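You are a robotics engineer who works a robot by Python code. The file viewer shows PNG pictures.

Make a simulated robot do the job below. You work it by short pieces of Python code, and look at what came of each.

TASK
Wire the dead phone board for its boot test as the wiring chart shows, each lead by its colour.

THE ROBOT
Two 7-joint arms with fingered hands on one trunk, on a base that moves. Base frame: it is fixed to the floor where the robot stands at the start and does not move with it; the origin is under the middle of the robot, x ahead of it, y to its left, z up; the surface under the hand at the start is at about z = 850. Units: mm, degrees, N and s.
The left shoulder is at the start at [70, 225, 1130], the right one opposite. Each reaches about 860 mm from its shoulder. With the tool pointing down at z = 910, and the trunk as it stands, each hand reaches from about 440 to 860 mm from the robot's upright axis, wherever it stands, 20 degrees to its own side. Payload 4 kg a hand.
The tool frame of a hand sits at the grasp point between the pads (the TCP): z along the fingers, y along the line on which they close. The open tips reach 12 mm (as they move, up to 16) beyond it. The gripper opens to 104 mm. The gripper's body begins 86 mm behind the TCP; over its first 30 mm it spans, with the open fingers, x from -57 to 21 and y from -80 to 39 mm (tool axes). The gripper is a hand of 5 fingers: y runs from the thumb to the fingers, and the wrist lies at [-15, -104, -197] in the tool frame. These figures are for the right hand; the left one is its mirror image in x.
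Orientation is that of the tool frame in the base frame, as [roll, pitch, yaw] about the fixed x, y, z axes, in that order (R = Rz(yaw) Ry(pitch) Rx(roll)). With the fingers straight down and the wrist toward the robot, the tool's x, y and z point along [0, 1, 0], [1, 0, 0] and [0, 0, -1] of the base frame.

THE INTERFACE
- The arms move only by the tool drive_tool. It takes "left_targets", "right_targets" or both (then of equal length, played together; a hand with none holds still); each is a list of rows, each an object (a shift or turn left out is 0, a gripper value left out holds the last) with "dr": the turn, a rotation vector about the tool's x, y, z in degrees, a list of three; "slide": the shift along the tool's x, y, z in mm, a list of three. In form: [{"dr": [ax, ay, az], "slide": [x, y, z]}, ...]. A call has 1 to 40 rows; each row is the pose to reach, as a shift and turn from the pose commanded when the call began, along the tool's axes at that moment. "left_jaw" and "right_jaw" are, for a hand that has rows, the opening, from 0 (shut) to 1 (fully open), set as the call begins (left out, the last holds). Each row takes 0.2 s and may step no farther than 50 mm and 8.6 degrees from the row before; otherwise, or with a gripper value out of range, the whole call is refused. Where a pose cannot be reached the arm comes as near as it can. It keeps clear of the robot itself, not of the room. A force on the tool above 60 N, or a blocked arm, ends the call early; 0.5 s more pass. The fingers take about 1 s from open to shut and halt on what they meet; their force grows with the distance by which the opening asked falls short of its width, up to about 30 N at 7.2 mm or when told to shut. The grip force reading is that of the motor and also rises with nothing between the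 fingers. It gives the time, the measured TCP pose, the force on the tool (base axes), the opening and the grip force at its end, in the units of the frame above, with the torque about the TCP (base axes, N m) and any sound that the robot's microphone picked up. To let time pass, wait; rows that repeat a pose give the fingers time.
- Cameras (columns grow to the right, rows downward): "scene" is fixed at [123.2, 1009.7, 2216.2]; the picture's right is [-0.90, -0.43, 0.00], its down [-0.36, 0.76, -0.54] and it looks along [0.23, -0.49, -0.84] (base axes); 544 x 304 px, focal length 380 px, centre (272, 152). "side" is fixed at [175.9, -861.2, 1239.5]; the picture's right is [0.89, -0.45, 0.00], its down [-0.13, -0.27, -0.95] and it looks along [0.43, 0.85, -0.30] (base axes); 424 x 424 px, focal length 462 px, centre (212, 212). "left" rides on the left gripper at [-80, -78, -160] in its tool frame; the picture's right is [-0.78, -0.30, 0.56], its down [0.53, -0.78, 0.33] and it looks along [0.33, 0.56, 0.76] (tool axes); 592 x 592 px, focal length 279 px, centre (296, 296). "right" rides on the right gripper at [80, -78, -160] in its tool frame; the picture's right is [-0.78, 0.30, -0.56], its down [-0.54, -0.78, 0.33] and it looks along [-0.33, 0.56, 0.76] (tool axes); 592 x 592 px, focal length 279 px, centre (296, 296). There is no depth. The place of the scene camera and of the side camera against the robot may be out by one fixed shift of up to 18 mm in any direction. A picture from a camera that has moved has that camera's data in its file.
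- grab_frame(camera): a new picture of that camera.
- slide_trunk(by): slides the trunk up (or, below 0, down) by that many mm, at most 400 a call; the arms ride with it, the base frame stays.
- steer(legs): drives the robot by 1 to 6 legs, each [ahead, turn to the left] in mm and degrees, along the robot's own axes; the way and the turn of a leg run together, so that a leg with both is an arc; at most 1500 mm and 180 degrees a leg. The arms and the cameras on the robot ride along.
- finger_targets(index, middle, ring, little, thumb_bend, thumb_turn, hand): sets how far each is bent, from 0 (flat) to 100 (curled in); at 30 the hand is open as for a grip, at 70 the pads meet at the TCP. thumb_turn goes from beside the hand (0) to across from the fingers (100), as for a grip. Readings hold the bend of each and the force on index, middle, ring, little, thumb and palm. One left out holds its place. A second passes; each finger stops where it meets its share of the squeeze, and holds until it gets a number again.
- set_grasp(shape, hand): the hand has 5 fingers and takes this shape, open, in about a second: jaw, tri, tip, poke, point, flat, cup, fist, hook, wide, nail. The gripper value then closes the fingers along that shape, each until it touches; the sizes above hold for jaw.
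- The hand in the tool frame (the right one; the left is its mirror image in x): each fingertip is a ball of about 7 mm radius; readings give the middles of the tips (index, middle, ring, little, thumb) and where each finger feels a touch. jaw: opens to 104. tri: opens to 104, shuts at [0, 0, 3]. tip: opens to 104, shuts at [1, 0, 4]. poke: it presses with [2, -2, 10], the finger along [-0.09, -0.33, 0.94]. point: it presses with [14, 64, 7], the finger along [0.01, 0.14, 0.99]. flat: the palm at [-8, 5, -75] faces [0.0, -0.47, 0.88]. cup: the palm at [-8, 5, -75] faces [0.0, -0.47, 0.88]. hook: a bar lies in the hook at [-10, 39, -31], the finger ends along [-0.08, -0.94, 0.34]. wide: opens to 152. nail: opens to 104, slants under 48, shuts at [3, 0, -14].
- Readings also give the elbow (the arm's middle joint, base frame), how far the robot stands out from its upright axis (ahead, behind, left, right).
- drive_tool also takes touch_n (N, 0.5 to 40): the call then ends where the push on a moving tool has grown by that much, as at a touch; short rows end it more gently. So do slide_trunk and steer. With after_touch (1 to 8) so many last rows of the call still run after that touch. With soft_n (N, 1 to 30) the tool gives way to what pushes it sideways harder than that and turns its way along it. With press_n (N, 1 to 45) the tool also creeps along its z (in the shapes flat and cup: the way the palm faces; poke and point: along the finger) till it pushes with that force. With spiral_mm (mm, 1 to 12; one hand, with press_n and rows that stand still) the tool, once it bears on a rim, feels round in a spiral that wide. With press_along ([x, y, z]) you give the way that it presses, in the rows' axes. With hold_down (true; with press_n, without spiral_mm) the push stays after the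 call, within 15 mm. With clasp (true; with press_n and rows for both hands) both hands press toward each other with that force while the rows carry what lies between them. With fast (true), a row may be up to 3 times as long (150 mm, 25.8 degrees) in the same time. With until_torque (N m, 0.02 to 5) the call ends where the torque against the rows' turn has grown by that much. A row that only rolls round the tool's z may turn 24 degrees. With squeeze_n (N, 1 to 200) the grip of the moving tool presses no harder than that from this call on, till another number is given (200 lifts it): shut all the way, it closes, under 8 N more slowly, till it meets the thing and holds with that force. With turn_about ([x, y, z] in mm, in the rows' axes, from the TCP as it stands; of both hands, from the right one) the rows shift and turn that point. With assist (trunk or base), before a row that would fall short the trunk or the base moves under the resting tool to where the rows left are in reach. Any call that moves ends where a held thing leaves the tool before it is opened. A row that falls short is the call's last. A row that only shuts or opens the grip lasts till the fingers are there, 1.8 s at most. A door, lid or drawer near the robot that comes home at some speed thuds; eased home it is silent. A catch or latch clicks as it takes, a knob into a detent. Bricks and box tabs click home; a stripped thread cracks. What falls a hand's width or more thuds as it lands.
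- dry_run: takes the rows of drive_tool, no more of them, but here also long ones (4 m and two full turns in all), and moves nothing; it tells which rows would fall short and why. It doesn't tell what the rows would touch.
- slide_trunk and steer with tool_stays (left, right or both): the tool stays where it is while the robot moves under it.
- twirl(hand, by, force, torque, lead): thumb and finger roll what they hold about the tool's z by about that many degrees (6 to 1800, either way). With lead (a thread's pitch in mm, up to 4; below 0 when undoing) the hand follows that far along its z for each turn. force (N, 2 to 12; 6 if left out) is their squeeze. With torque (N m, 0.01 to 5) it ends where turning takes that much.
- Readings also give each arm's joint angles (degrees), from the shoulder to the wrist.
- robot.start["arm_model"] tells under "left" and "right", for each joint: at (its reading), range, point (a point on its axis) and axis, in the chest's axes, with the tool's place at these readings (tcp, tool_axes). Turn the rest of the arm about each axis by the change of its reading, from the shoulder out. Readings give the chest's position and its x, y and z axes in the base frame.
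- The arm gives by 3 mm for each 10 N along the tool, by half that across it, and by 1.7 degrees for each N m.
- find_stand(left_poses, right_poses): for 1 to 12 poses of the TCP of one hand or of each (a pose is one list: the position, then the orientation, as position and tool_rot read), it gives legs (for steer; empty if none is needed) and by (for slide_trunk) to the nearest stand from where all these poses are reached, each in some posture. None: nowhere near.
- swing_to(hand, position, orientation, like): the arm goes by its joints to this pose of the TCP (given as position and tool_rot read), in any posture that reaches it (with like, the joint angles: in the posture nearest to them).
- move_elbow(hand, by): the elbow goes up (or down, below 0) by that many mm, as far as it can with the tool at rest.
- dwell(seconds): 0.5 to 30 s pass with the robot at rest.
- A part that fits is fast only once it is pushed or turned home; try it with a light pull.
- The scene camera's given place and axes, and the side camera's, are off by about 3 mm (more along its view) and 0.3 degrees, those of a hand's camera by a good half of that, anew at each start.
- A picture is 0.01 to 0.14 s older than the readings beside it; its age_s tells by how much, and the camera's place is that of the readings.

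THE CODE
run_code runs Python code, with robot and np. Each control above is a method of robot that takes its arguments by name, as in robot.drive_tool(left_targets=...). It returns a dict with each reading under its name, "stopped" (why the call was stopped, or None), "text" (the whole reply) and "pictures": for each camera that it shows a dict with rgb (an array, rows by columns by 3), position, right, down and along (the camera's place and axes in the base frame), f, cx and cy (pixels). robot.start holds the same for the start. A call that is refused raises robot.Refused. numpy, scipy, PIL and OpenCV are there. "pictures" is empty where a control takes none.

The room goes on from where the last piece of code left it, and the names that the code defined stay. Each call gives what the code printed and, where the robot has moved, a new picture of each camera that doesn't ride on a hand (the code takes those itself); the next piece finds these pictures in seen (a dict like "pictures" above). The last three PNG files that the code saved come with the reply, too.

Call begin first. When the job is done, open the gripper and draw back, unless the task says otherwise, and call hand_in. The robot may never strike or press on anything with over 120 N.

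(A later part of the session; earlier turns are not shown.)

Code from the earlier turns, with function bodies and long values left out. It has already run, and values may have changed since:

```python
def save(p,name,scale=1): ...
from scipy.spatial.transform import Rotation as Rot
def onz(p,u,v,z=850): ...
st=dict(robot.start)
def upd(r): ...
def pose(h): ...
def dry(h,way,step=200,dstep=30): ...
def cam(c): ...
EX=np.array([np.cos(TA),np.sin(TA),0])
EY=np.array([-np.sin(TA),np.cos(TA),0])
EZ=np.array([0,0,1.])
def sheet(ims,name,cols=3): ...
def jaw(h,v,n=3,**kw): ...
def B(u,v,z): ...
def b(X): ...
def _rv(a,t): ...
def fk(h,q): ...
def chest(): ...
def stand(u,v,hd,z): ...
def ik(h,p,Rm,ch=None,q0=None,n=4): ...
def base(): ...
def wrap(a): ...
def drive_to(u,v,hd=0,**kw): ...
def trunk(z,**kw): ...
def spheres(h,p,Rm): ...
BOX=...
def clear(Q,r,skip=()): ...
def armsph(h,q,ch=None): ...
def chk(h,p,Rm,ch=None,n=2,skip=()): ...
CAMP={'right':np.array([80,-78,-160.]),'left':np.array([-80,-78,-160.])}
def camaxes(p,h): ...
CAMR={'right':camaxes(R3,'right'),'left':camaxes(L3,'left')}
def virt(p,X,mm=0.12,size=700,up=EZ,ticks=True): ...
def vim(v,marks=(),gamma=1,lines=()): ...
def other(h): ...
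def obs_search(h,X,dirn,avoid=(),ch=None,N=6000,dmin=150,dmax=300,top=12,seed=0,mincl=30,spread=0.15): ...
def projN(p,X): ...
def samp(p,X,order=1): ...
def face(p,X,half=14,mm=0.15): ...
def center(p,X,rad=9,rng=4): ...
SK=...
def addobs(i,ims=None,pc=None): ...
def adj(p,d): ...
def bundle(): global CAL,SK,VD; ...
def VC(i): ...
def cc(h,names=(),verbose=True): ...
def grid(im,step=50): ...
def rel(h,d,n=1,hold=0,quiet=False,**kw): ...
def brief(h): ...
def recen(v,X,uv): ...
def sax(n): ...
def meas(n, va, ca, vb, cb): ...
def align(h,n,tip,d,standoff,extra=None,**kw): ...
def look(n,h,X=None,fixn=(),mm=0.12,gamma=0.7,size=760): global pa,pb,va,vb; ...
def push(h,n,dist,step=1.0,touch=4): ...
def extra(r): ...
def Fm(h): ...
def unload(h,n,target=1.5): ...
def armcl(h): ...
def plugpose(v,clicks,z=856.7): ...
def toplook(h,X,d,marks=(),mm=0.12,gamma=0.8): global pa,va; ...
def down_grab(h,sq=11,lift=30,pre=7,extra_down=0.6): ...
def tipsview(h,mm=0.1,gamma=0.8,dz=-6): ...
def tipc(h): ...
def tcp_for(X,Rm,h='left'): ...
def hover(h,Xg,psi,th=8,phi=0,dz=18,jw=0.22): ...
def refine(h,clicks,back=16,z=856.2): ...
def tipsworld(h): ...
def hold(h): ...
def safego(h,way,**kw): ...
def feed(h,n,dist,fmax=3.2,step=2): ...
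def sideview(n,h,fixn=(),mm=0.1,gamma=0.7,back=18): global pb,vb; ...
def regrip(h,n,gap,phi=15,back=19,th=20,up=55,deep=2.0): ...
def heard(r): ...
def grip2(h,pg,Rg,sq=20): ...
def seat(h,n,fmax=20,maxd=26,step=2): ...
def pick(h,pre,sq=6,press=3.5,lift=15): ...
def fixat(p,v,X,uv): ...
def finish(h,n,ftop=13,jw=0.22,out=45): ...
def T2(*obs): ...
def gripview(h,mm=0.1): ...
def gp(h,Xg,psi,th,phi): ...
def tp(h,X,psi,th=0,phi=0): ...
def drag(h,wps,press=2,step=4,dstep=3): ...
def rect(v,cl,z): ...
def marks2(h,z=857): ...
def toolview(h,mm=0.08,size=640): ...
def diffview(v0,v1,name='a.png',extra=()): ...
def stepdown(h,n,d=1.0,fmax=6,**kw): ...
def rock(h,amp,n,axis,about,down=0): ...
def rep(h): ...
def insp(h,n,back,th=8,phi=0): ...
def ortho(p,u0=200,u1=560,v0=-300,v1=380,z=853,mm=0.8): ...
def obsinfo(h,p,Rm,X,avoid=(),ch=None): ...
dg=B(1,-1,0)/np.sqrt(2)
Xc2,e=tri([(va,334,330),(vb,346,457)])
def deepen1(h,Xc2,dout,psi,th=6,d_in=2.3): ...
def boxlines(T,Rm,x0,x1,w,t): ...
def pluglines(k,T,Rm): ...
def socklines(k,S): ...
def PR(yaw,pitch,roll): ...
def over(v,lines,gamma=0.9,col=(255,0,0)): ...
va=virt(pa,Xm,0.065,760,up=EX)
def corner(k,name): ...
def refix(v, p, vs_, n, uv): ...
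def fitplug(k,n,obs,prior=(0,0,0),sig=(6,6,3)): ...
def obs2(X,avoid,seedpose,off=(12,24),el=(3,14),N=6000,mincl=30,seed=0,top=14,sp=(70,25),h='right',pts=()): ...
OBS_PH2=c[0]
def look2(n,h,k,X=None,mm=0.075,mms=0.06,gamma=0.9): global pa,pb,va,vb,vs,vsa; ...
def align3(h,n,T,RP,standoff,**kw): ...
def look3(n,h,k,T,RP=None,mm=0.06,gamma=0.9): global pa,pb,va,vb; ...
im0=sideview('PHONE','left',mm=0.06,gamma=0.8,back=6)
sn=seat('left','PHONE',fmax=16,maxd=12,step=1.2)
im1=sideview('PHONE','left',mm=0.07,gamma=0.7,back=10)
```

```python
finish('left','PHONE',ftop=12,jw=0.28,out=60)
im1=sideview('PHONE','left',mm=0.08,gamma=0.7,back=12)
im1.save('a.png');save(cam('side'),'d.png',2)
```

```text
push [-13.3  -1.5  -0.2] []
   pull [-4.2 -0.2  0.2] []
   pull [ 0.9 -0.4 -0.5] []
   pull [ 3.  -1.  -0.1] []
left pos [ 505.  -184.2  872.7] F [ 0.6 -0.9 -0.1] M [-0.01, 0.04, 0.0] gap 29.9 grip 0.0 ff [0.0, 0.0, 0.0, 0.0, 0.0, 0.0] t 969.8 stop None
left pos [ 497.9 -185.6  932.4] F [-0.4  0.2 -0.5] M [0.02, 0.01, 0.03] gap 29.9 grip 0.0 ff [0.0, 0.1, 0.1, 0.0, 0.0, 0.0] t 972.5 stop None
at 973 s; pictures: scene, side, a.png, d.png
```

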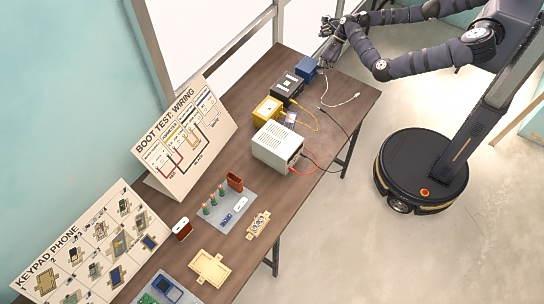

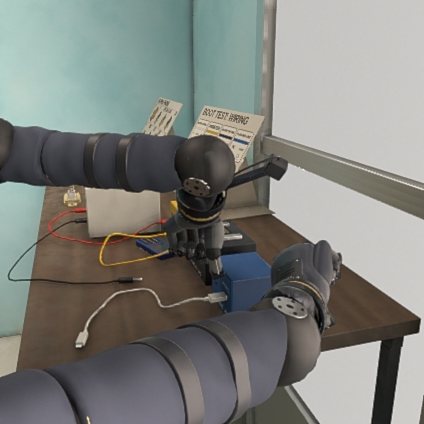

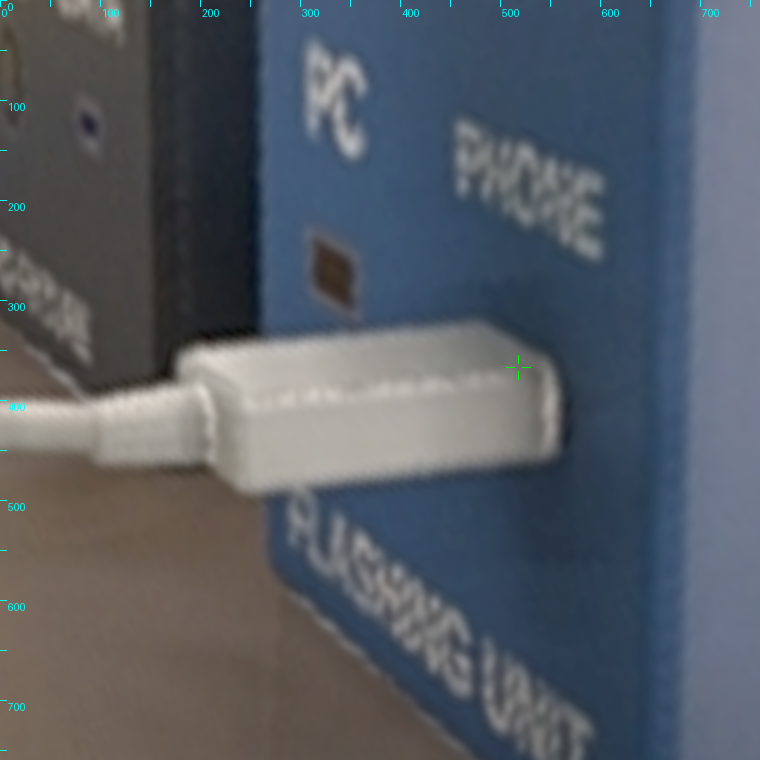

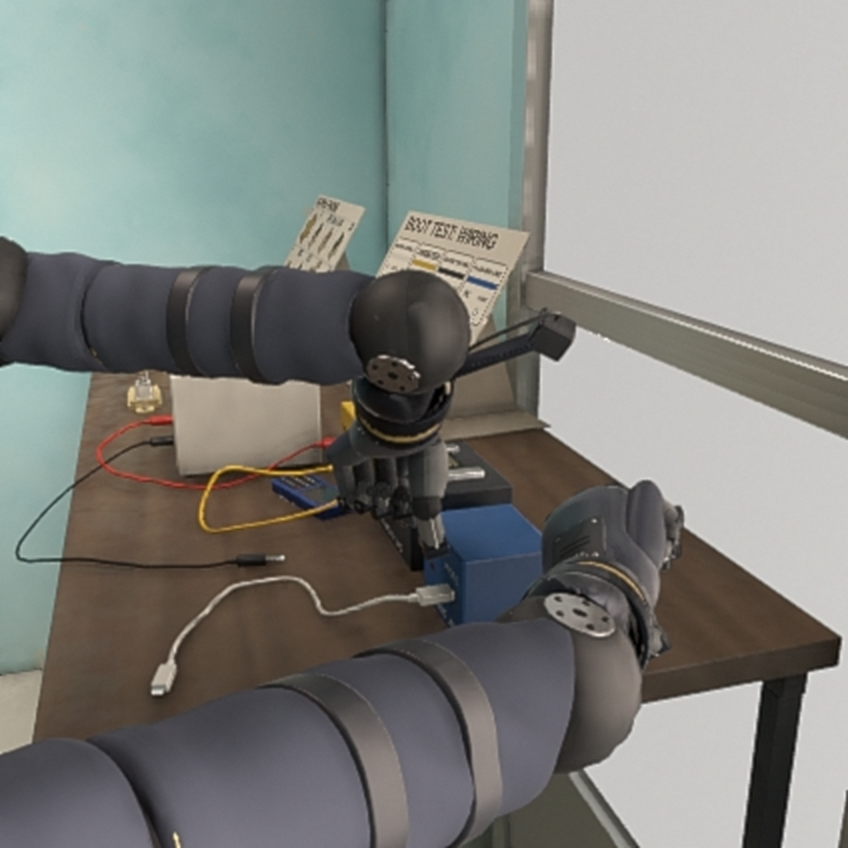

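```python
BOX['flash']=([523,-213,850],[604,-113,926]);BOX['usbA']=([485,-194,850],[524,-176,894])
def obs3(X,avoid,seedpose,ch,off=(12,24),el=(3,18),N=6000,mincl=30,seed=0,top=14,sp=25,h='right',pts=(),q0=None,resmax=0.85):
    rs=np.random.RandomState(seed);av=[spheres(other(h),*a) for a in avoid];q0=np.array(st[h+'_joint angles']) if q0 is None else q0
    for a in avoid:
        k=ik(other(h),*a,ch,q0=np.array(st[other(h)+'_joint angles']),n=1);av.append(armsph(other(h),k['q'],ch))
    AQ=np.vstack([a[0] for a in av]);AR=np.concatenate([a[1] for a in av]);c=[]
    for i in range(N):
        o=np.radians(rs.uniform(*off));e=np.radians(rs.uniform(*el));dist=rs.uniform(170,340)
        C=X+dist*B(-np.sin(o)*np.cos(e),-np.cos(o)*np.cos(e),np.sin(e))
        Rm=Rot.from_rotvec(np.radians(rs.randn(3)*sp)).as_matrix()@seedpose[1];p=C-Rm@CAMP[h]
        ok=True
        for Y in (X,)+tuple(pts):
            t=CAMR[h].T@Rm.T@(Y-C)
            if t[2]<=0 or not(-280<279*t[0]/t[2]<-70 and -280<279*t[1]/t[2]<230): ok=False;break
        if not ok: continue
        t=CAMR[h].T@Rm.T@(X-C);ca=t[2]/np.linalg.norm(t);res=dist/279*ca**1.5
        if res>resmax: continue
        Q,r=spheres(h,p,Rm);cl=(np.linalg.norm(Q[:,None]-AQ[None],axis=2)-r[:,None]-AR[None]).min()
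        if cl<mincl: continue
        cl=min(cl,clear(Q,r)[0])
        if cl<mincl: continue
        c.append((res,p,Rm,cl,C,np.degrees([o,e]).round()))
    c.sort(key=lambda x:x[0]);out=[];print(len(c))
    for res,p,Rm,cl,C,oe in c[:top]:
        k=ik(h,p,Rm,ch,q0=q0,n=1)
        if k['err']>1 or k['margin']<8: continue
        Q,r=armsph(h,k['q'],ch);ac=min(clear(Q,r)[0],(np.linalg.norm(Q[:,None]-AQ[None],axis=2)-r[:,None]-AR[None]).min())
        if ac<mincl: continue
        print(len(out),round(res,2),'tcp',b(p),'cam',b(C),oe,'cl',round(cl),round(ac),k['q'],k['margin']);out.append((p,Rm))
    return out
av=[insp('left','DATA',80,6),insp('left','DATA',15,6)]
CC={}
for s in [(-100,-370,0,1284),(-100,-430,0,1284)]:
    ch=stand(*s);print(s)
    for nm,P_ in dict(pickC=gp('left',B(297,-190,856),-105,6,0),corner=gp('left',B(601,-209,931),-45,6,0),st=av[0],ins=av[1],gnd=insp('left','GND',70,8,10),gndi=insp('left','GND',16,8,10),pickK=gp('left',B(388,-3,856),-8,6,0)).items():
        k=chk('left',*P_,ch,skip=('table',));print('  ',nm,k[0]['q'],k[0]['err'],k[0]['margin'],k[2],k[4])
    CC[s]=obs3(SK['DATA'],av,OBS_PH2,ch,pts=(SK['DATA']-EX*65,),N=25000,top=30,sp=20,mincl=25)
```

```text
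(-100, -370, 0, 1284)
   pickC [ 13.  56. -53. 123.  17. -52.  54.] 0.0 21 (147.2, 'usbA', 11) (137.0, 'table', 4)
   corner [ 64.  18. -75.  62.  28. -79.  95.] 0.0 36 (-2.1, 'flash', 0) (135.5, 'flash', 4)
   st [ 62.  42. -88.  88.  42. -99. 143.] 0.0 16 (66.3, 'fix', 8) (129.6, 'flash', 4)
   ins [ 64.  33. -84.  70.  40. -94. 133.] 0.0 21 (2.8, 'fix', 7) (103.0, 'flash', 4)
   gnd [ 55.  50. -74.  87.  43. -89. 133.] 0.0 26 (34.1, 'phone', 9) (134.6, 'fix', 4)
   gndi [ 57.  41. -70.  72.  41. -88. 125.] 0.0 27 (5.2, 'fix', 7) (109.7, 'fix', 4)
   pickK [ 35.  50. -62.  99.  22. -97. 129.] 0.0 18 (43.2, 'phone', 6) (129.7, 'table', 4)
282
0 0.6 tcp [ 602.5 -190.9  976.5] cam [ 430.4 -276.7  943.6] [22. 12.] cl 26 118 [  40.  -14.  -27.   43.  113.  -24. -148.] 9
1 0.63 tcp [ 594.1 -230.6  975.7] cam [ 429.1 -312.4  911.2] [20.  5.] cl 38 114 [  35.  -15.  -12.   43.  118.  -40. -163.] 8
2 0.64 tcp [ 585.6 -219.1 1002.3] cam [ 425.  -310.2  939.1] [20. 10.] cl 30 134 [  34.  -12.  -22.   53.  114.  -33. -154.] 11
3 0.67 tcp [ 559.3 -250.  1042. ] cam [ 430.1 -355.9  941. ] [17.  9.] cl 42 169 [  30.   -9.  -17.   62.  113.  -46. -163.] 9
4 0.67 tcp [ 586.1 -250.4  986. ] cam [ 424.5 -333.7  914.9] [19.  5.] cl 60 134 [  31.  -12.  -15.   53.  115.  -38. -161.] 11
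5 0.68 tcp [ 613.5 -195.9  972.2] cam [ 445.4 -294.9  968.8] [17. 17.] cl 30 122 [  48.  -10.  -38.   39.  109.  -24. -128.] 13
6 0.68 tcp [ 617.2 -192.2  977.5] cam [ 458.8 -302.5  948.9] [14. 13.] cl 38 126 [  48.  -13.  -30.   34.  111.  -31. -149.] 10
7 0.68 tcp [ 583.9 -224.   990.1] cam [ 437.1 -326.8  912.8] [17.  5.] cl 48 124 [  39.  -14.  -11.   37.  118.  -51. -164.] 8
8 0.68 tcp [ 559.4 -266.  1029.9] cam [ 419.7 -359.6  930.9] [18.  7.] cl 55 166 [  26.   -8.  -17.   66.  111.  -41. -164.] 8
9 0.69 tcp [ 586.5 -228.3 1042.7] cam [ 456.7 -349.8  962.4] [12. 13.] cl 36 164 [  39.   -8.  -24.   54.  111.  -43. -156.] 15
10 0.69 tcp [ 584.7 -243.2  968.5] cam [ 406.7 -315.2  933.8] [23.  9.] cl 43 132 [  31.   -8.  -28.   59.  108.  -21. -139.] 15
11 0.69 tcp [ 589.7 -246.8  953.3] cam [ 407.6 -315.7  939.8] [23. 10.] cl 33 134 [  33.   -6.  -30.   56.  108.  -19. -128.] 17
12 0.7 tcp [ 597.8 -213.8  970. ] cam [ 434.2 -308.1  920.9] [19.  7.] cl 29 125 [  37.  -12.  -24.   47.  111.  -29. -156.] 11
13 0.7 tcp [ 586.2 -226.   970.8] cam [ 426.4 -317.8  906.5] [20.  4.] cl 32 114 [  35.  -14.  -14.   43.  117.  -42. -162.] 9
14 0.7 tcp [ 594.9 -187.9  974.8] cam [ 438.7 -296.   930.1] [19.  9.] cl 28 120 [  42.  -14.  -24.   38.  114.  -35. -156.] 9
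15 0.7 tcp [ 615.4 -192.3  968.8] cam [ 452.9 -299.6  955.6] [16. 14.] cl 29 117 [  49.  -12.  -36.   35.  110.  -27. -138.] 11
16 0.7 tcp [ 609.6 -232.8  956.6] cam [ 433.9 -317.7  951.5] [18. 12.] cl 30 147 [  42.   -6.  -37.   48.  106.  -21. -124.] 17
17 0.7 tcp [ 586.1 -220.8 1040.9] cam [ 456.4 -344.5  963.7] [13. 14.] cl 29 164 [  39.   -7.  -26.   55.  109.  -40. -156.] 16
18 0.7 tcp [ 593.9 -179.7  971.9] cam [ 431.9 -288.   960.8] [21. 15.] cl 25 124 [  46.  -14.  -28.   34.  116.  -34. -136.] 9
19 0.7 tcp [ 608.8 -240.9  995.3] cam [ 435.6 -330.   984.5] [17. 18.] cl 51 153 [  45.    1.  -47.   57.   99.  -16. -108.] 24
(-100, -430, 0, 1284)
   pickC [ 11.  66. -51. 121.  22. -42.  52.] 0.0 23 (147.2, 'usbA', 11) (136.6, 'table', 4)
   corner [ 63.  25. -72.  65.  28. -76.  91.] 0.0 39 (-2.1, 'flash', 0) (141.9, 'flash', 4)
   st [ 57.  48. -81.  87.  38. -95. 135.] 0.0 20 (66.3, 'fix', 8) (128.1, 'flash', 4)
   ins [ 60.  39. -78.  69.  37. -91. 127.] 0.0 24 (2.8, 'fix', 7) (97.9, 'flash', 4)
   gnd [ 52.  54. -69.  84.  42. -85. 125.] 0.0 30 (34.1, 'phone', 9) (135.9, 'fix', 4)
   gndi [ 57.  46. -70.  68.  43. -82. 119.] 0.0 33 (5.2, 'fix', 7) (108.3, 'fix', 4)
   pickK [ 28.  54. -50.  97.  21. -92. 121.] 0.0 23 (43.2, 'phone', 6) (139.2, 'table', 4)
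297
0 0.68 tcp [ 594.2 -215.1  993.2] cam [ 423.7 -305.2  963.7] [21. 15.] cl 27 127 [  43.  -15.  -38.   45.  109.  -16. -139.] 8
1 0.69 tcp [ 586.5 -228.3 1042.7] cam [ 456.7 -349.8  962.4] [12. 13.] cl 40 170 [  43.  -15.  -25.   43.  115.  -40. -164.] 8
at 973 s; pictures: none, as the robot has not moved
```

```python
cD=CC[(-100,-370,0,1284)]
safego('right',[(OBS_PH2[0]+B(-60,-130,40),OBS_PH2[1]),(OBS_PH2[0]+B(-90,-200,100),OBS_PH2[1])],step=25)
safego('left',[gp('left',B(470,-185,1010),-10,6,0),gp('left',B(440,-170,1080),-55,6,-5)],step=25,dstep=6)
r=upd(robot.steer(legs=[[0,-25],[-125,0],[0,47],[150,0],[0,-22]]));print(np.array(base()),r['stopped'])
way=[gp('left',B(360,-150,1030),-85,6,0),gp('left',B(305,-175,980),-105,6,0)]
for w in way: print(chk('left',*w))
safego('left',way,step=25,dstep=6,hold=2);jaw('left',0.24,3)
toplook('left',B(297,-190,856),-EY,mm=0.16).save('a.png');save(cam('side'),'d.png',2)
```

```text
right pos [419.7, -610.9, 1048.8] rot [134.0, 35.6, 136.1] F [-0.1, 0.2, -0.5] gap 23.2 grip 0.1 ff [0.0, 0.1, 0.1, 0.0, 0.0, 0.0] q [54.2, 43.1, -70.7, 94.4, 133.5, -3.7, -105.5] elb [1.9, -927.5, 1139.1] t 975.0 stop None
   err [-0.6  0.9  0. ] 0.3
   armcl (407.7, 'wall', 4)
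left pos [407.2, -237.8, 1066.5] rot [175.0, 6.1, 114.9] F [-0.5, -0.2, -0.7] gap 29.9 grip 0.0 ff [0.0, 0.0, 0.0, 0.0, 0.0, 0.1] q [59.3, 57.5, -58.4, 114.1, 36.0, -90.4, 83.2] elb [114.1, -1.3, 1195.1] t 977.6 stop None
   err [1.1 1.5 1.3] 0.1
   armcl (291.6, 'table', 0)
[-100.4 -368.8    0.1 1284.7] None
({'q': array([ 60.,  66., -73., 133.,  40., -74.,  77.]), 'err': 0.0, 'margin': 11, 'elb': array([ 103.,  150., 1214.]), 'wr': array([ 253., -122., 1210.])}, 'hand', (153.8, 'table', 4), 'arm', (275.5, 'supply', 0))
({'q': array([ 36.,  68., -60., 136.,  35., -61.,  58.]), 'err': 0.1, 'margin': 8, 'elb': array([  58.,  156., 1178.]), 'wr': array([ 214., -112., 1160.])}, 'hand', (103.8, 'table', 4), 'arm', (257.4, 'table', 4))
left pos [271.1, -221.3, 964.3] rot [-179.9, 5.7, 65.4] F [-0.5, 0.3, -0.8] gap 29.9 grip 0.0 ff [0.1, 0.0, 0.0, 0.0, 0.0, 0.0] q [41.3, 68.9, -66.1, 136.3, 34.9, -60.0, 59.9] elb [89.6, 145.6, 1187.3] t 987.3 stop None
   err [-1.   1.  -0.9] 0.3
   armcl (258.1, 'table', 4)
at 988 s; pictures: scene, side, a.png, d.png
```

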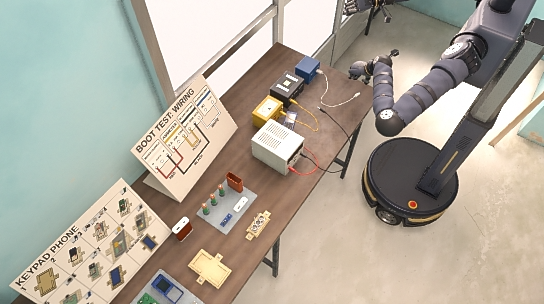

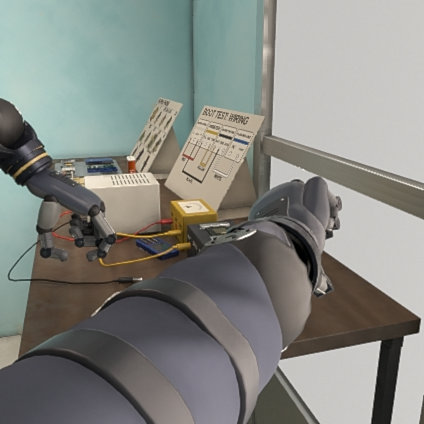

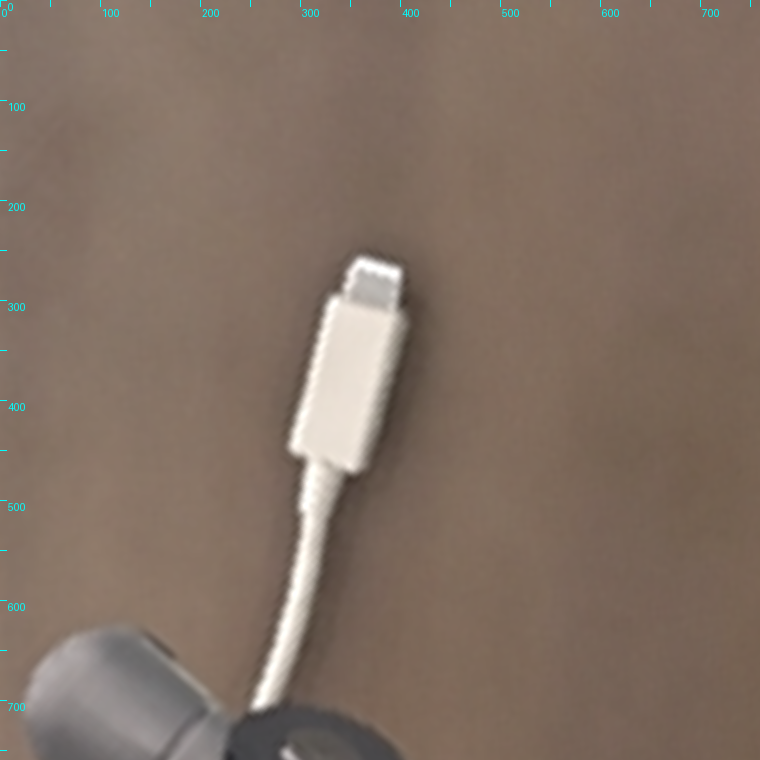

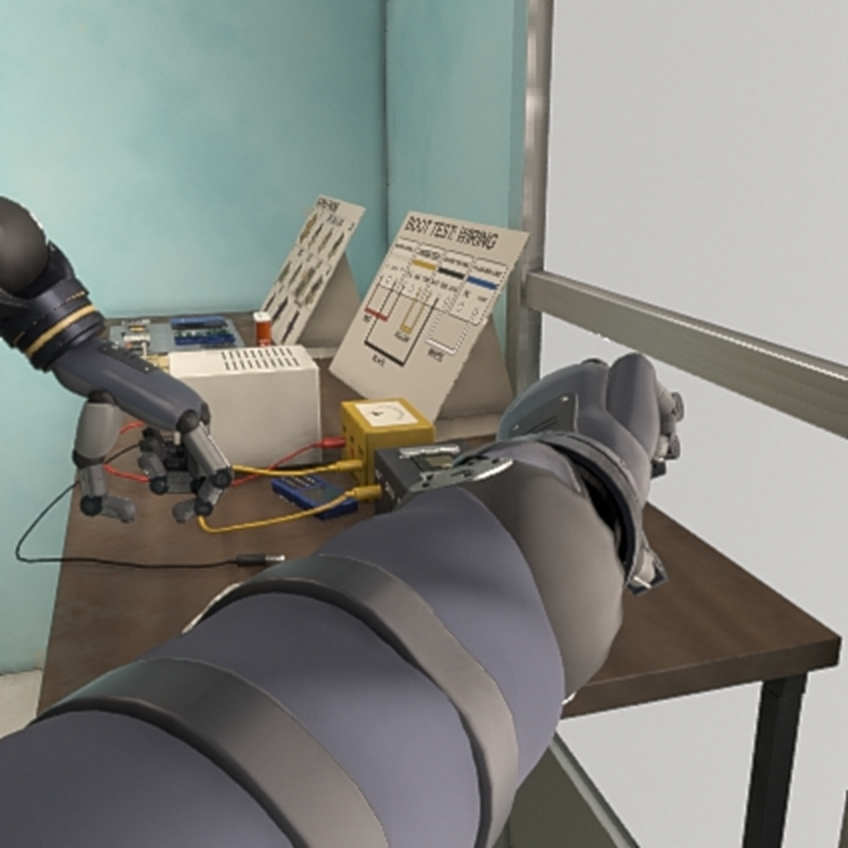

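```python
Xs,dC,psiC=rect(va,[(400,313),(358,475),(288,452),(330,294)],857)
Xg=Xs-dC*3;Xg[2]=856.2
hover('left',Xg,psiC,6,0,dz=60,jw=0.24);hover('left',Xg,psiC,6,0,dz=18,jw=0.24);print(armcl('left'))
toplook('left',Xg,dC,mm=0.1,marks=marks2('left')).save('a.png')
```

```text
centre [ 302.7 -189.2  857. ] psi -105.3 len 27.0 wid 12.0
left pos [ 303.6 -186.3  901.2] F [ 0.4  0.2 -0.7] M [-0.01, -0.02, -0.02] gap 24.5 grip 0.1 ff [0.0, 0.0, 0.0, 0.1, 0.0, 0.1] t 990.1 stop None
left pos [ 304.8 -185.3  860.5] F [-0.1  0.4 -1.4] M [0.01, 0.01, -0.01] gap 24.5 grip 0.1 ff [0.0, 0.1, 0.0, 0.0, 0.0, 0.0] t 991.4 stop None
(152.2, 'table', 4)
at 991 s; pictures: scene, side, a.png
```

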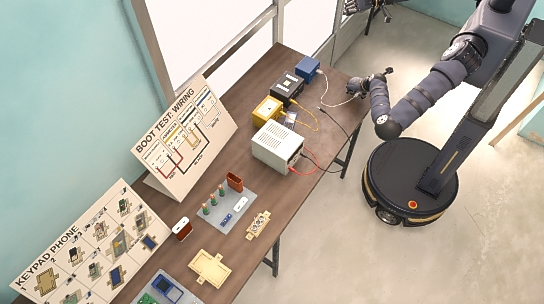

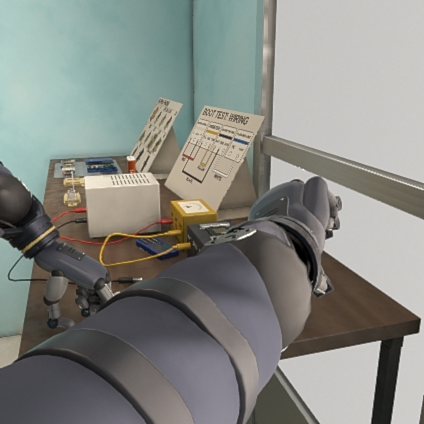

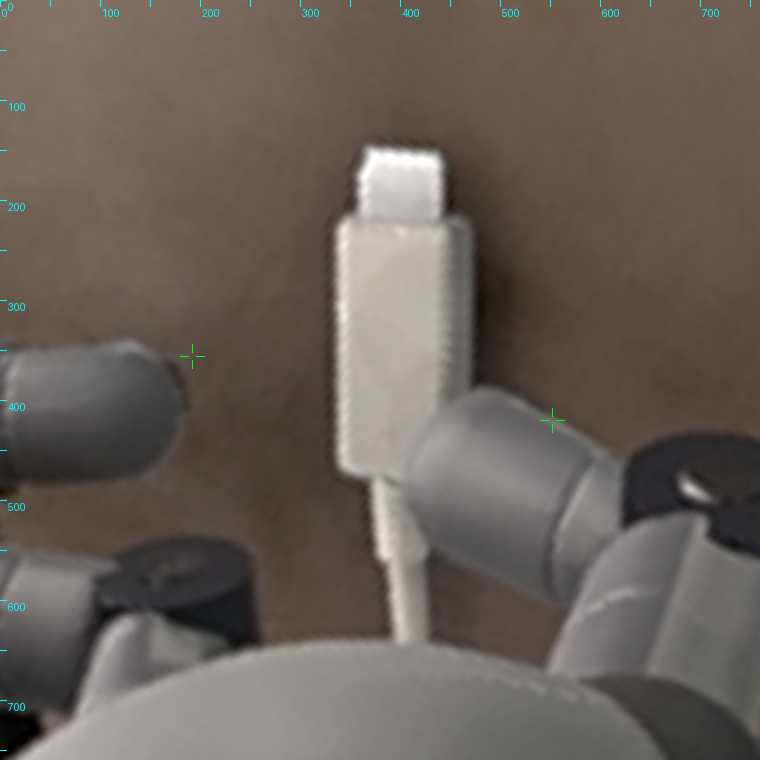

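```python
Xs,dC,psiC=rect(va,[(446,230),(442,492),(336,475),(337,216)],858)
Xg=Xs-dC*3;Xg[2]=856.2
p0,R0_=pose('left');dd=tcp_for(Xg,R0_,'left')-p0;dd[2]=0;print(b(dd));rel('left',dd,1,hold=1,quiet=True)
pick('left',10,sq=5,press=3.5,lift=12)
v0=toolview('left');upd(robot.dwell(seconds=4));rep('left');v1=toolview('left');diffview(v0,v1)
wayC=[gp('left',B(340,-190,890),-95,6,0),gp('left',B(430,-190,950),-65,6,0),gp('left',B(520,-185,965),-50,6,0),gp('left',Xc2-dg*8+EZ*22,-45,6,0)]
print(dry('left',wayC))
```

```text
centre [ 300.8 -188.9  858. ] psi -105.8 len 26.6 wid 11.5
[-2.8  0.4  0. ]
left pos [ 301.8 -184.3  843.7] F [ 0.1 -0.6  0.1] M [-0.01, -0.01, -0.02] gap 24.5 grip 0.1 ff [0.1, 0.1, 0.1, 0.0, 0.3, 0.1] t 995.1 stop stopped in row 9 (left hand): the force on the tool changed by as much as was asked; the commanded pose now lies on the row's line, as far along as the tool got
   touch [None, None, None, None, [1.8, -22.7, -7.4]]
left pos [ 302.9 -185.3  841.9] F [ 0.2 -0.3  2.6] M [0.02, 0.02, 0.01] gap 25.4 grip 0.0 ff [1.5, 0.0, 0.0, 0.0, 2.0, 0.0] t 996.0 stop None
   touch [[-2.4, 18.4, -6.8], None, None, None, [1.3, -22.7, -7.5]]
left pos [ 303.2 -184.1  842.6] F [ 1.1 -0.2  3.8] M [-0.03, -0.05, 0.02] gap 8.6 grip 4.4 ff [7.9, 0.1, 0.0, 0.1, 5.1, 0.1] t 997.5 stop None
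   gap 8.6 grip 4.4 ff 7.9 5.1 [-4.1, 9.7, -14.6] [-3.2, -13.1, -14.8] [[-3.8, 6.3, -9.7], None, None, None, [-1.0, -8.0, -12.7]]
left pos [ 301.2 -185.2  853.9] F [-0.4  0.3  0.1] M [0.03, 0.01, 0.02] gap 7.8 grip 5.4 ff [4.2, 0.0, 0.1, 0.0, 4.1, 0.0] t 998.7 stop None
   gap 7.8 grip 5.4 ff 4.2 4.1 [-2.5, 10.1, -12.4] [-2.5, -13.2, -15.0] [[-2.4, 5.6, -12.0], None, None, None, [-0.4, -8.4, -13.8]]
[ 301.2 -185.3  853.9] [-0.1  0.  -0.1] 7.9 [4.9, 0.0, 0.0, 0.0, 5.2, 0.0] [-2.4, 4.9, -11.2] [-1.4, -8.1, -13.3] [-2.5, 10.1, -12.4] [-1.8, -12.2, -14.9]
every row is in reach
left fingertips at the last pose, as now bent (base frame): [[564.0, -295.0, 946.0], [543.0, -290.0, 988.0], [532.0, -277.0, 993.0], [523.0, -268.0, 997.0], [544.0, -308.0, 947.0]]
at 1003 s; pictures: scene, side, a.png
```

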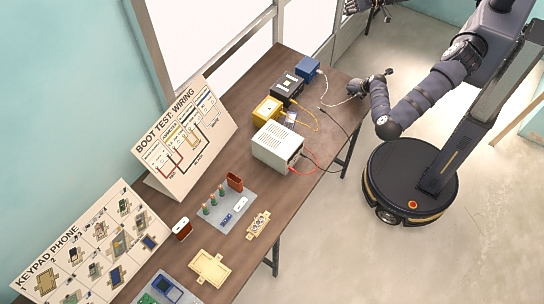

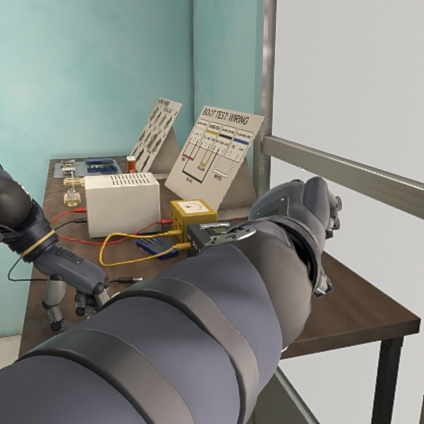

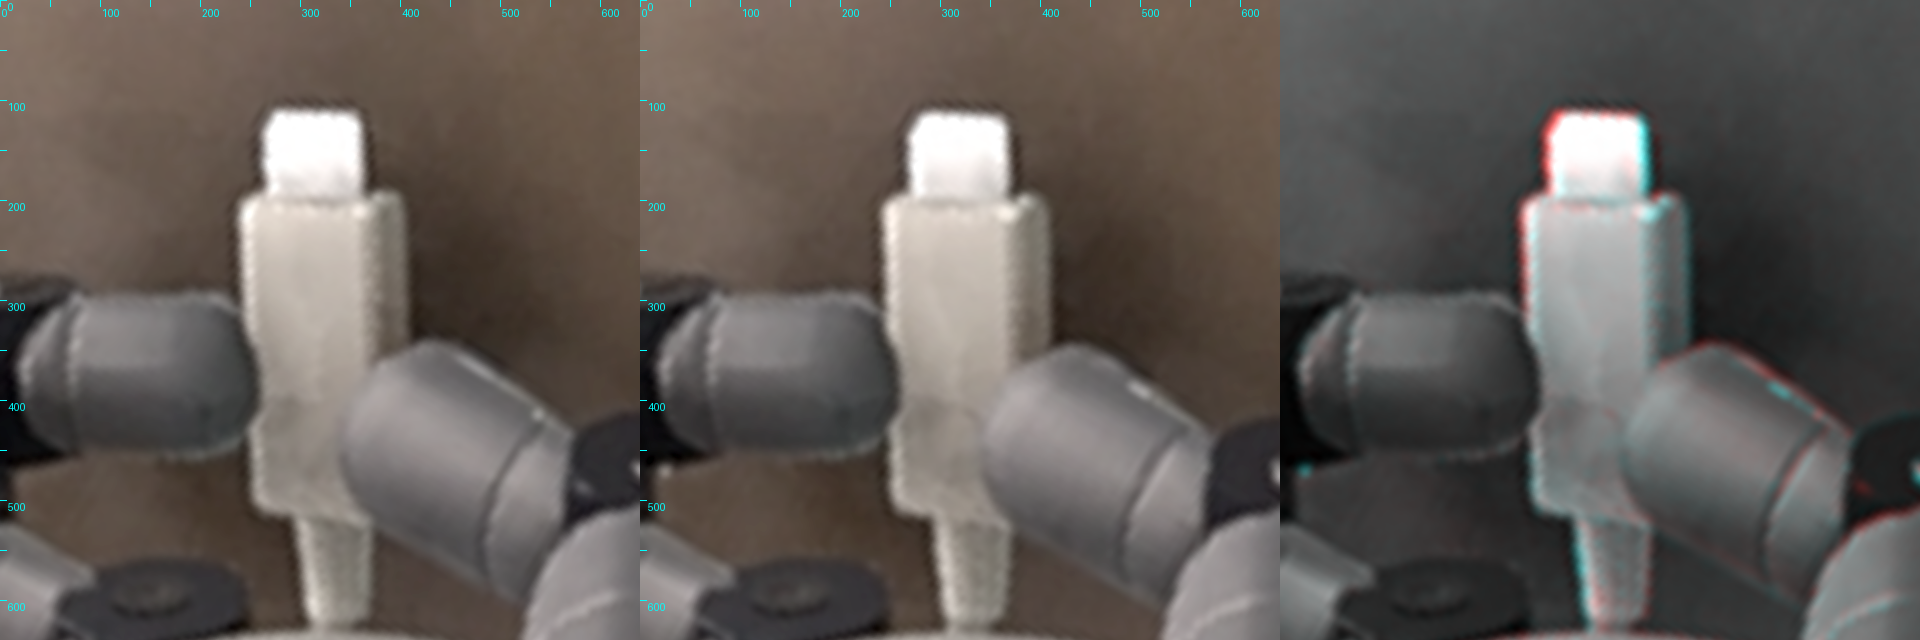

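```python
def handcl(P_,h='left'):
    Q,r=spheres(h,*P_);AQ,AR=spheres(other(h),*pose(other(h)));return round((np.linalg.norm(Q[:,None]-AQ[None],axis=2)-r[:,None]-AR[None]).min())
print([handcl(w) for w in wayC]);assert min(handcl(w) for w in wayC)>25
safego('left',wayC,step=16,dstep=5,hold=2);rep('left')
pa=cc('left');va=virt(pa,Xc2,0.1,700,up=dg);pb=cc('right');vb=virt(pb,Xc2+EZ*10,0.15,700)
sheet([grid(vim(va,marks=[Xc2])),grid(vim(vb,marks=[Xc2]))],'a.png');save(cam('scene'),'s.png',2.5)
```

```text
[246, 141, 104, 94]
left pos [555.0, -299.5, 932.2] rot [179.8, 6.0, 125.6] F [-0.7, -0.1, 0.1] gap 7.8 grip 4.8 ff [3.9, 0.1, 0.1, 0.0, 3.9, 0.0] q [57.7, 15.6, -59.1, 64.4, 16.6, -84.4, 87.0] elb [230.1, -108.4, 1120.2] t 1007.7 stop None
   err [1.  2.  0.7] 0.3
   armcl (155.1, 'flash', 4)
[ 597.2 -202.7  932.2] [ 0.6 -0.  -0.1] 7.8 [3.9, 0.1, 0.1, 0.0, 3.9, 0.0] [-2.6, 5.5, -12.4] [-1.8, -7.6, -12.8] [-3.6, 10.4, -14.0] [-1.8, -12.2, -14.9]
at 1008 s; pictures: scene, side, a.png, s.png
```

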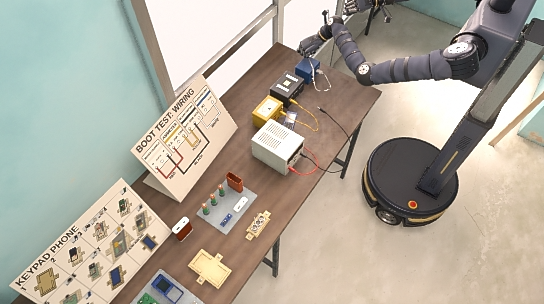

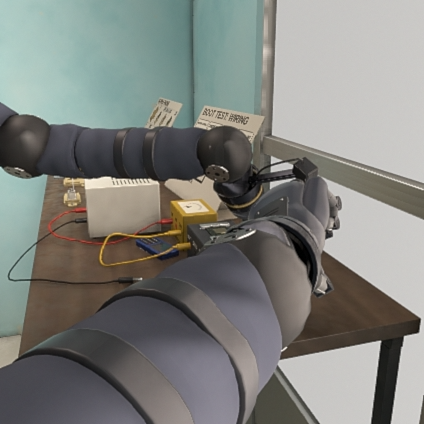

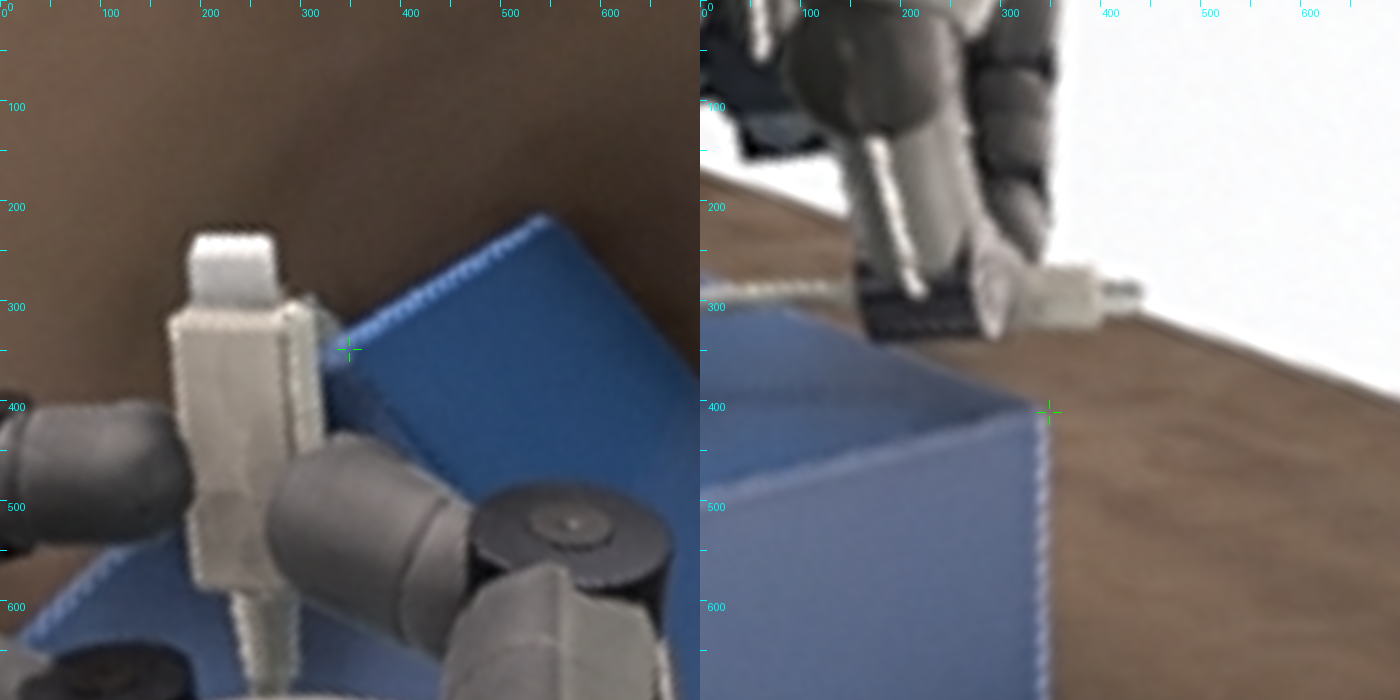

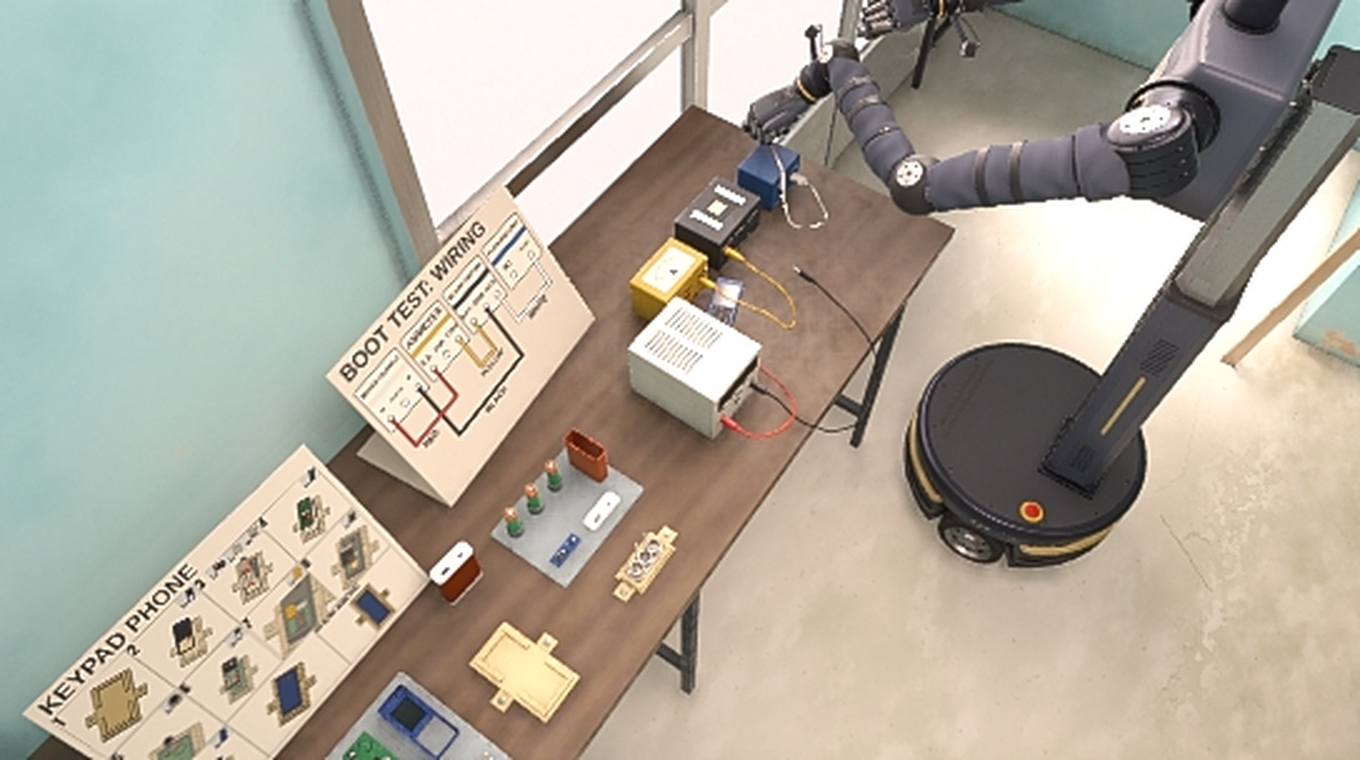

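```python
p0,R0_=pose('left');ft=np.array(st['left_fingertips']);mid=(ft[0]+ft[4])/2;zt=(p0+R0_@mid)[2]
Xs,dC,psiC=rect(va,[(284,320),(298,603),(192,583),(170,315)],zt+0.7)
Xpin=Xs-dC*3.2;print('pinch img',b(Xpin),'pinch kin',b(p0+R0_@mid))
Xc3=onz(va,324,358,925.5);print(b(Xc3))
dd=Xc3-dg*1.8-Xpin;dd[2]=925.5+7+6-zt;print(b(dd))
rel('left',dd,3,hold=2)
i0=grid(vim(toolview('left',0.1,700)))
r=rel('left',[0,0,-10],10,touch_n=1.2);rep('left');print('tips z',(pose('left')[0]+pose('left')[1]@mid)[2])
sheet([i0,grid(vim(toolview('left',0.1,700)))],'a.png');grid(vim(virt(cc('right'),Xc3,0.12,600))).save('b.png')
```

```text
centre [ 600.9 -207.3  947.5] psi -42.0 len 26.5 wid 11.3
pinch img [ 598.5 -205.2  947.5] pinch kin [ 597.3 -204.3  946.8]
[ 604.1 -209.2  925.5]
[ 4.2 -2.8 -8.3]
left pos [ 601.3 -207.3  924.1] F [0.  1.1 0.1] M [0.01, 0.01, -0.01] gap 7.8 grip 5.1 ff [3.8, 0.0, 0.1, 0.0, 3.6, 0.1] t 1008.7 stop None
left pos [ 600.5 -205.4  919.5] F [-0.1  0.8  0.2] M [-0.04, 0.02, 0.03] gap 7.9 grip 4.6 ff [4.5, 0.0, 0.0, 0.0, 4.6, 0.0] t 1010.8 stop stopped in row 8 (left hand): the force on the tool changed by as much as was asked; the commanded pose now lies on the row's line, as far along as the tool got
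[ 600.5 -205.4  919.5] [0.  0.1 0.3] 7.9 [4.5, 0.0, 0.0, 0.0, 4.6, 0.0] [-3.4, 5.1, -12.0] [-1.8, -8.8, -12.8] [-3.6, 10.4, -14.0] [-2.8, -12.5, -15.7]
tips z 934.1477830439412
at 1011 s; pictures: scene, side, a.png, b.png
```

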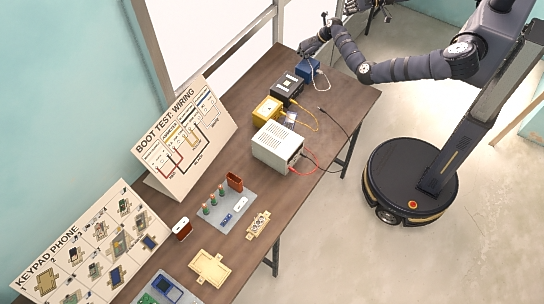

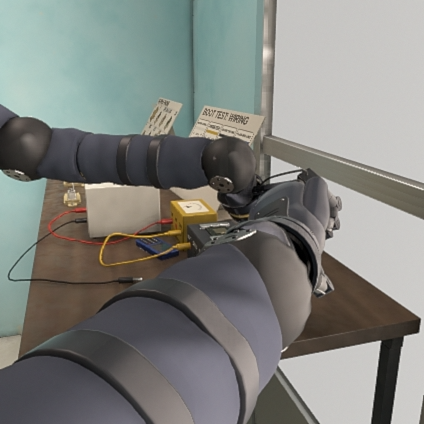

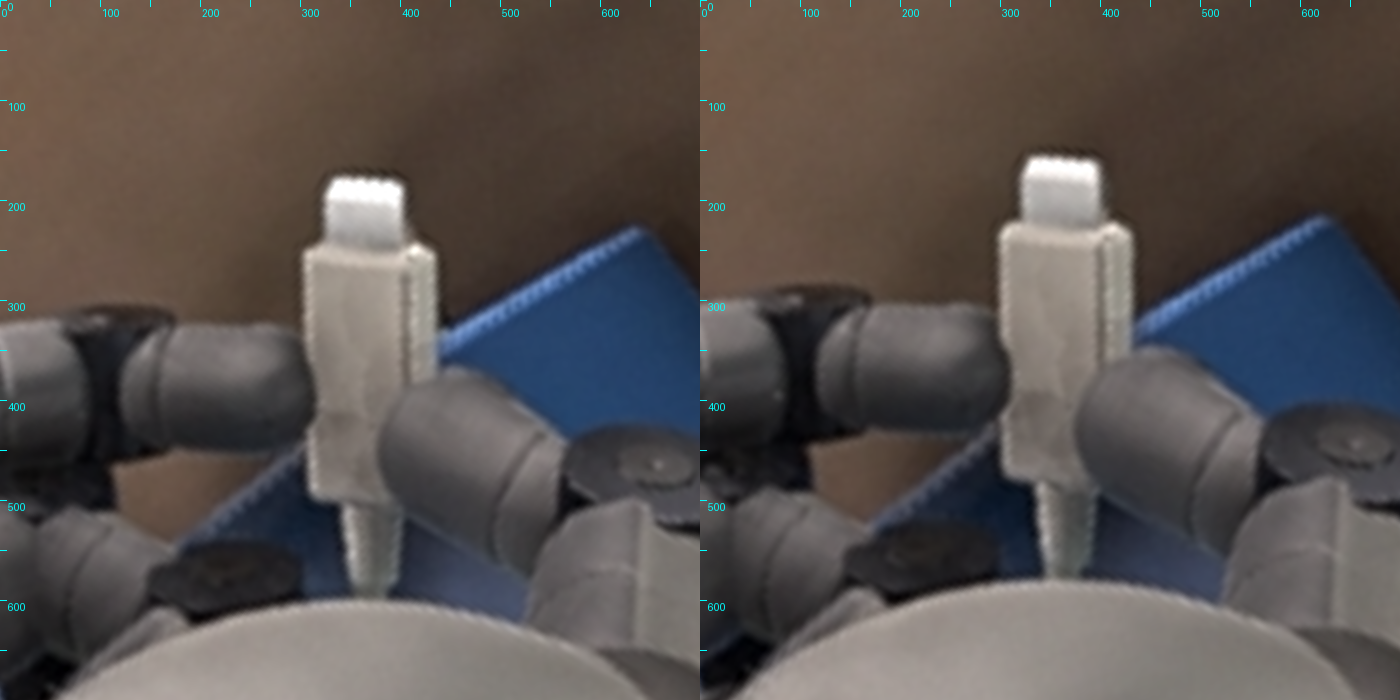

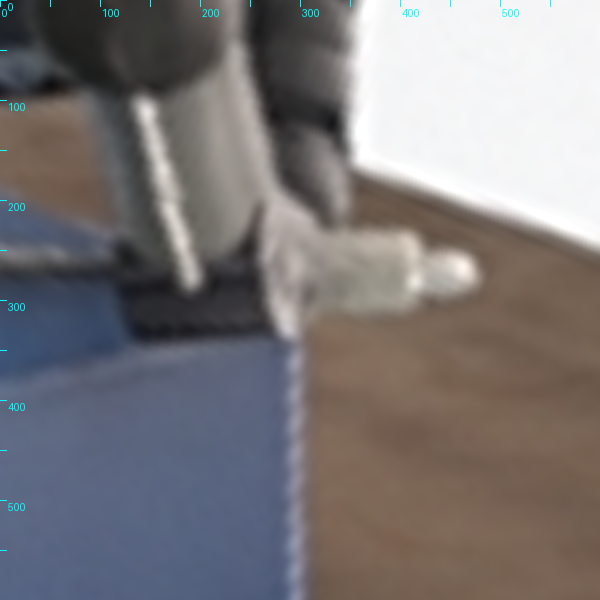

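```python
rt=np.cross(dg,EZ) # toward the thumb
rel('left',EZ*0.8+rt*1.3+dg*1.0,1,hold=1,quiet=True);rel('left',-EZ*1.0,1,hold=2,quiet=True);rep('left')
jaw('left',0.0,5,squeeze_n=1);rep('left')
stepdown('left',4,fmax=3.5)
sheet([grid(vim(toolview('left',0.1,700))),grid(vim(virt(cc('right'),Xc3,0.12,700)))],'a.png')
```

```text
[ 601.3 -206.   919. ] [0.4 0.3 0.2] 7.8 [4.2, 0.0, 0.1, 0.0, 4.3, 0.0] [-1.4, 4.6, -11.8] [-1.9, -7.7, -12.8] [-3.6, 10.4, -14.0] [-3.5, -14.7, -15.1]
[ 601.5 -206.5  918.8] [0.  0.1 0.6] 9.0 [1.5, 0.0, 0.0, 0.0, 2.7, 0.0] [-3.7, 5.3, -12.8] [-0.9, -7.8, -11.3] [-2.9, 11.3, -14.0] [-3.5, -14.7, -15.1]
[ 601.4 -206.6  918.7] [0.1 0.1 1.9] 8.7 [1.2, 0.0, 0.0, 0.0, 2.7, 0.0] [-3.9, 4.8, -13.3] [0.4, -8.4, -10.3] 
[ 600.6 -207.9  919.1] [-0.3  0.   3.9] 8.8 [1.8, 0.1, 0.0, 0.0, 3.8, 0.0] [-3.6, 4.1, -12.9] [-0.2, -8.7, -9.6]
at 1015 s; pictures: scene, side, a.png
```

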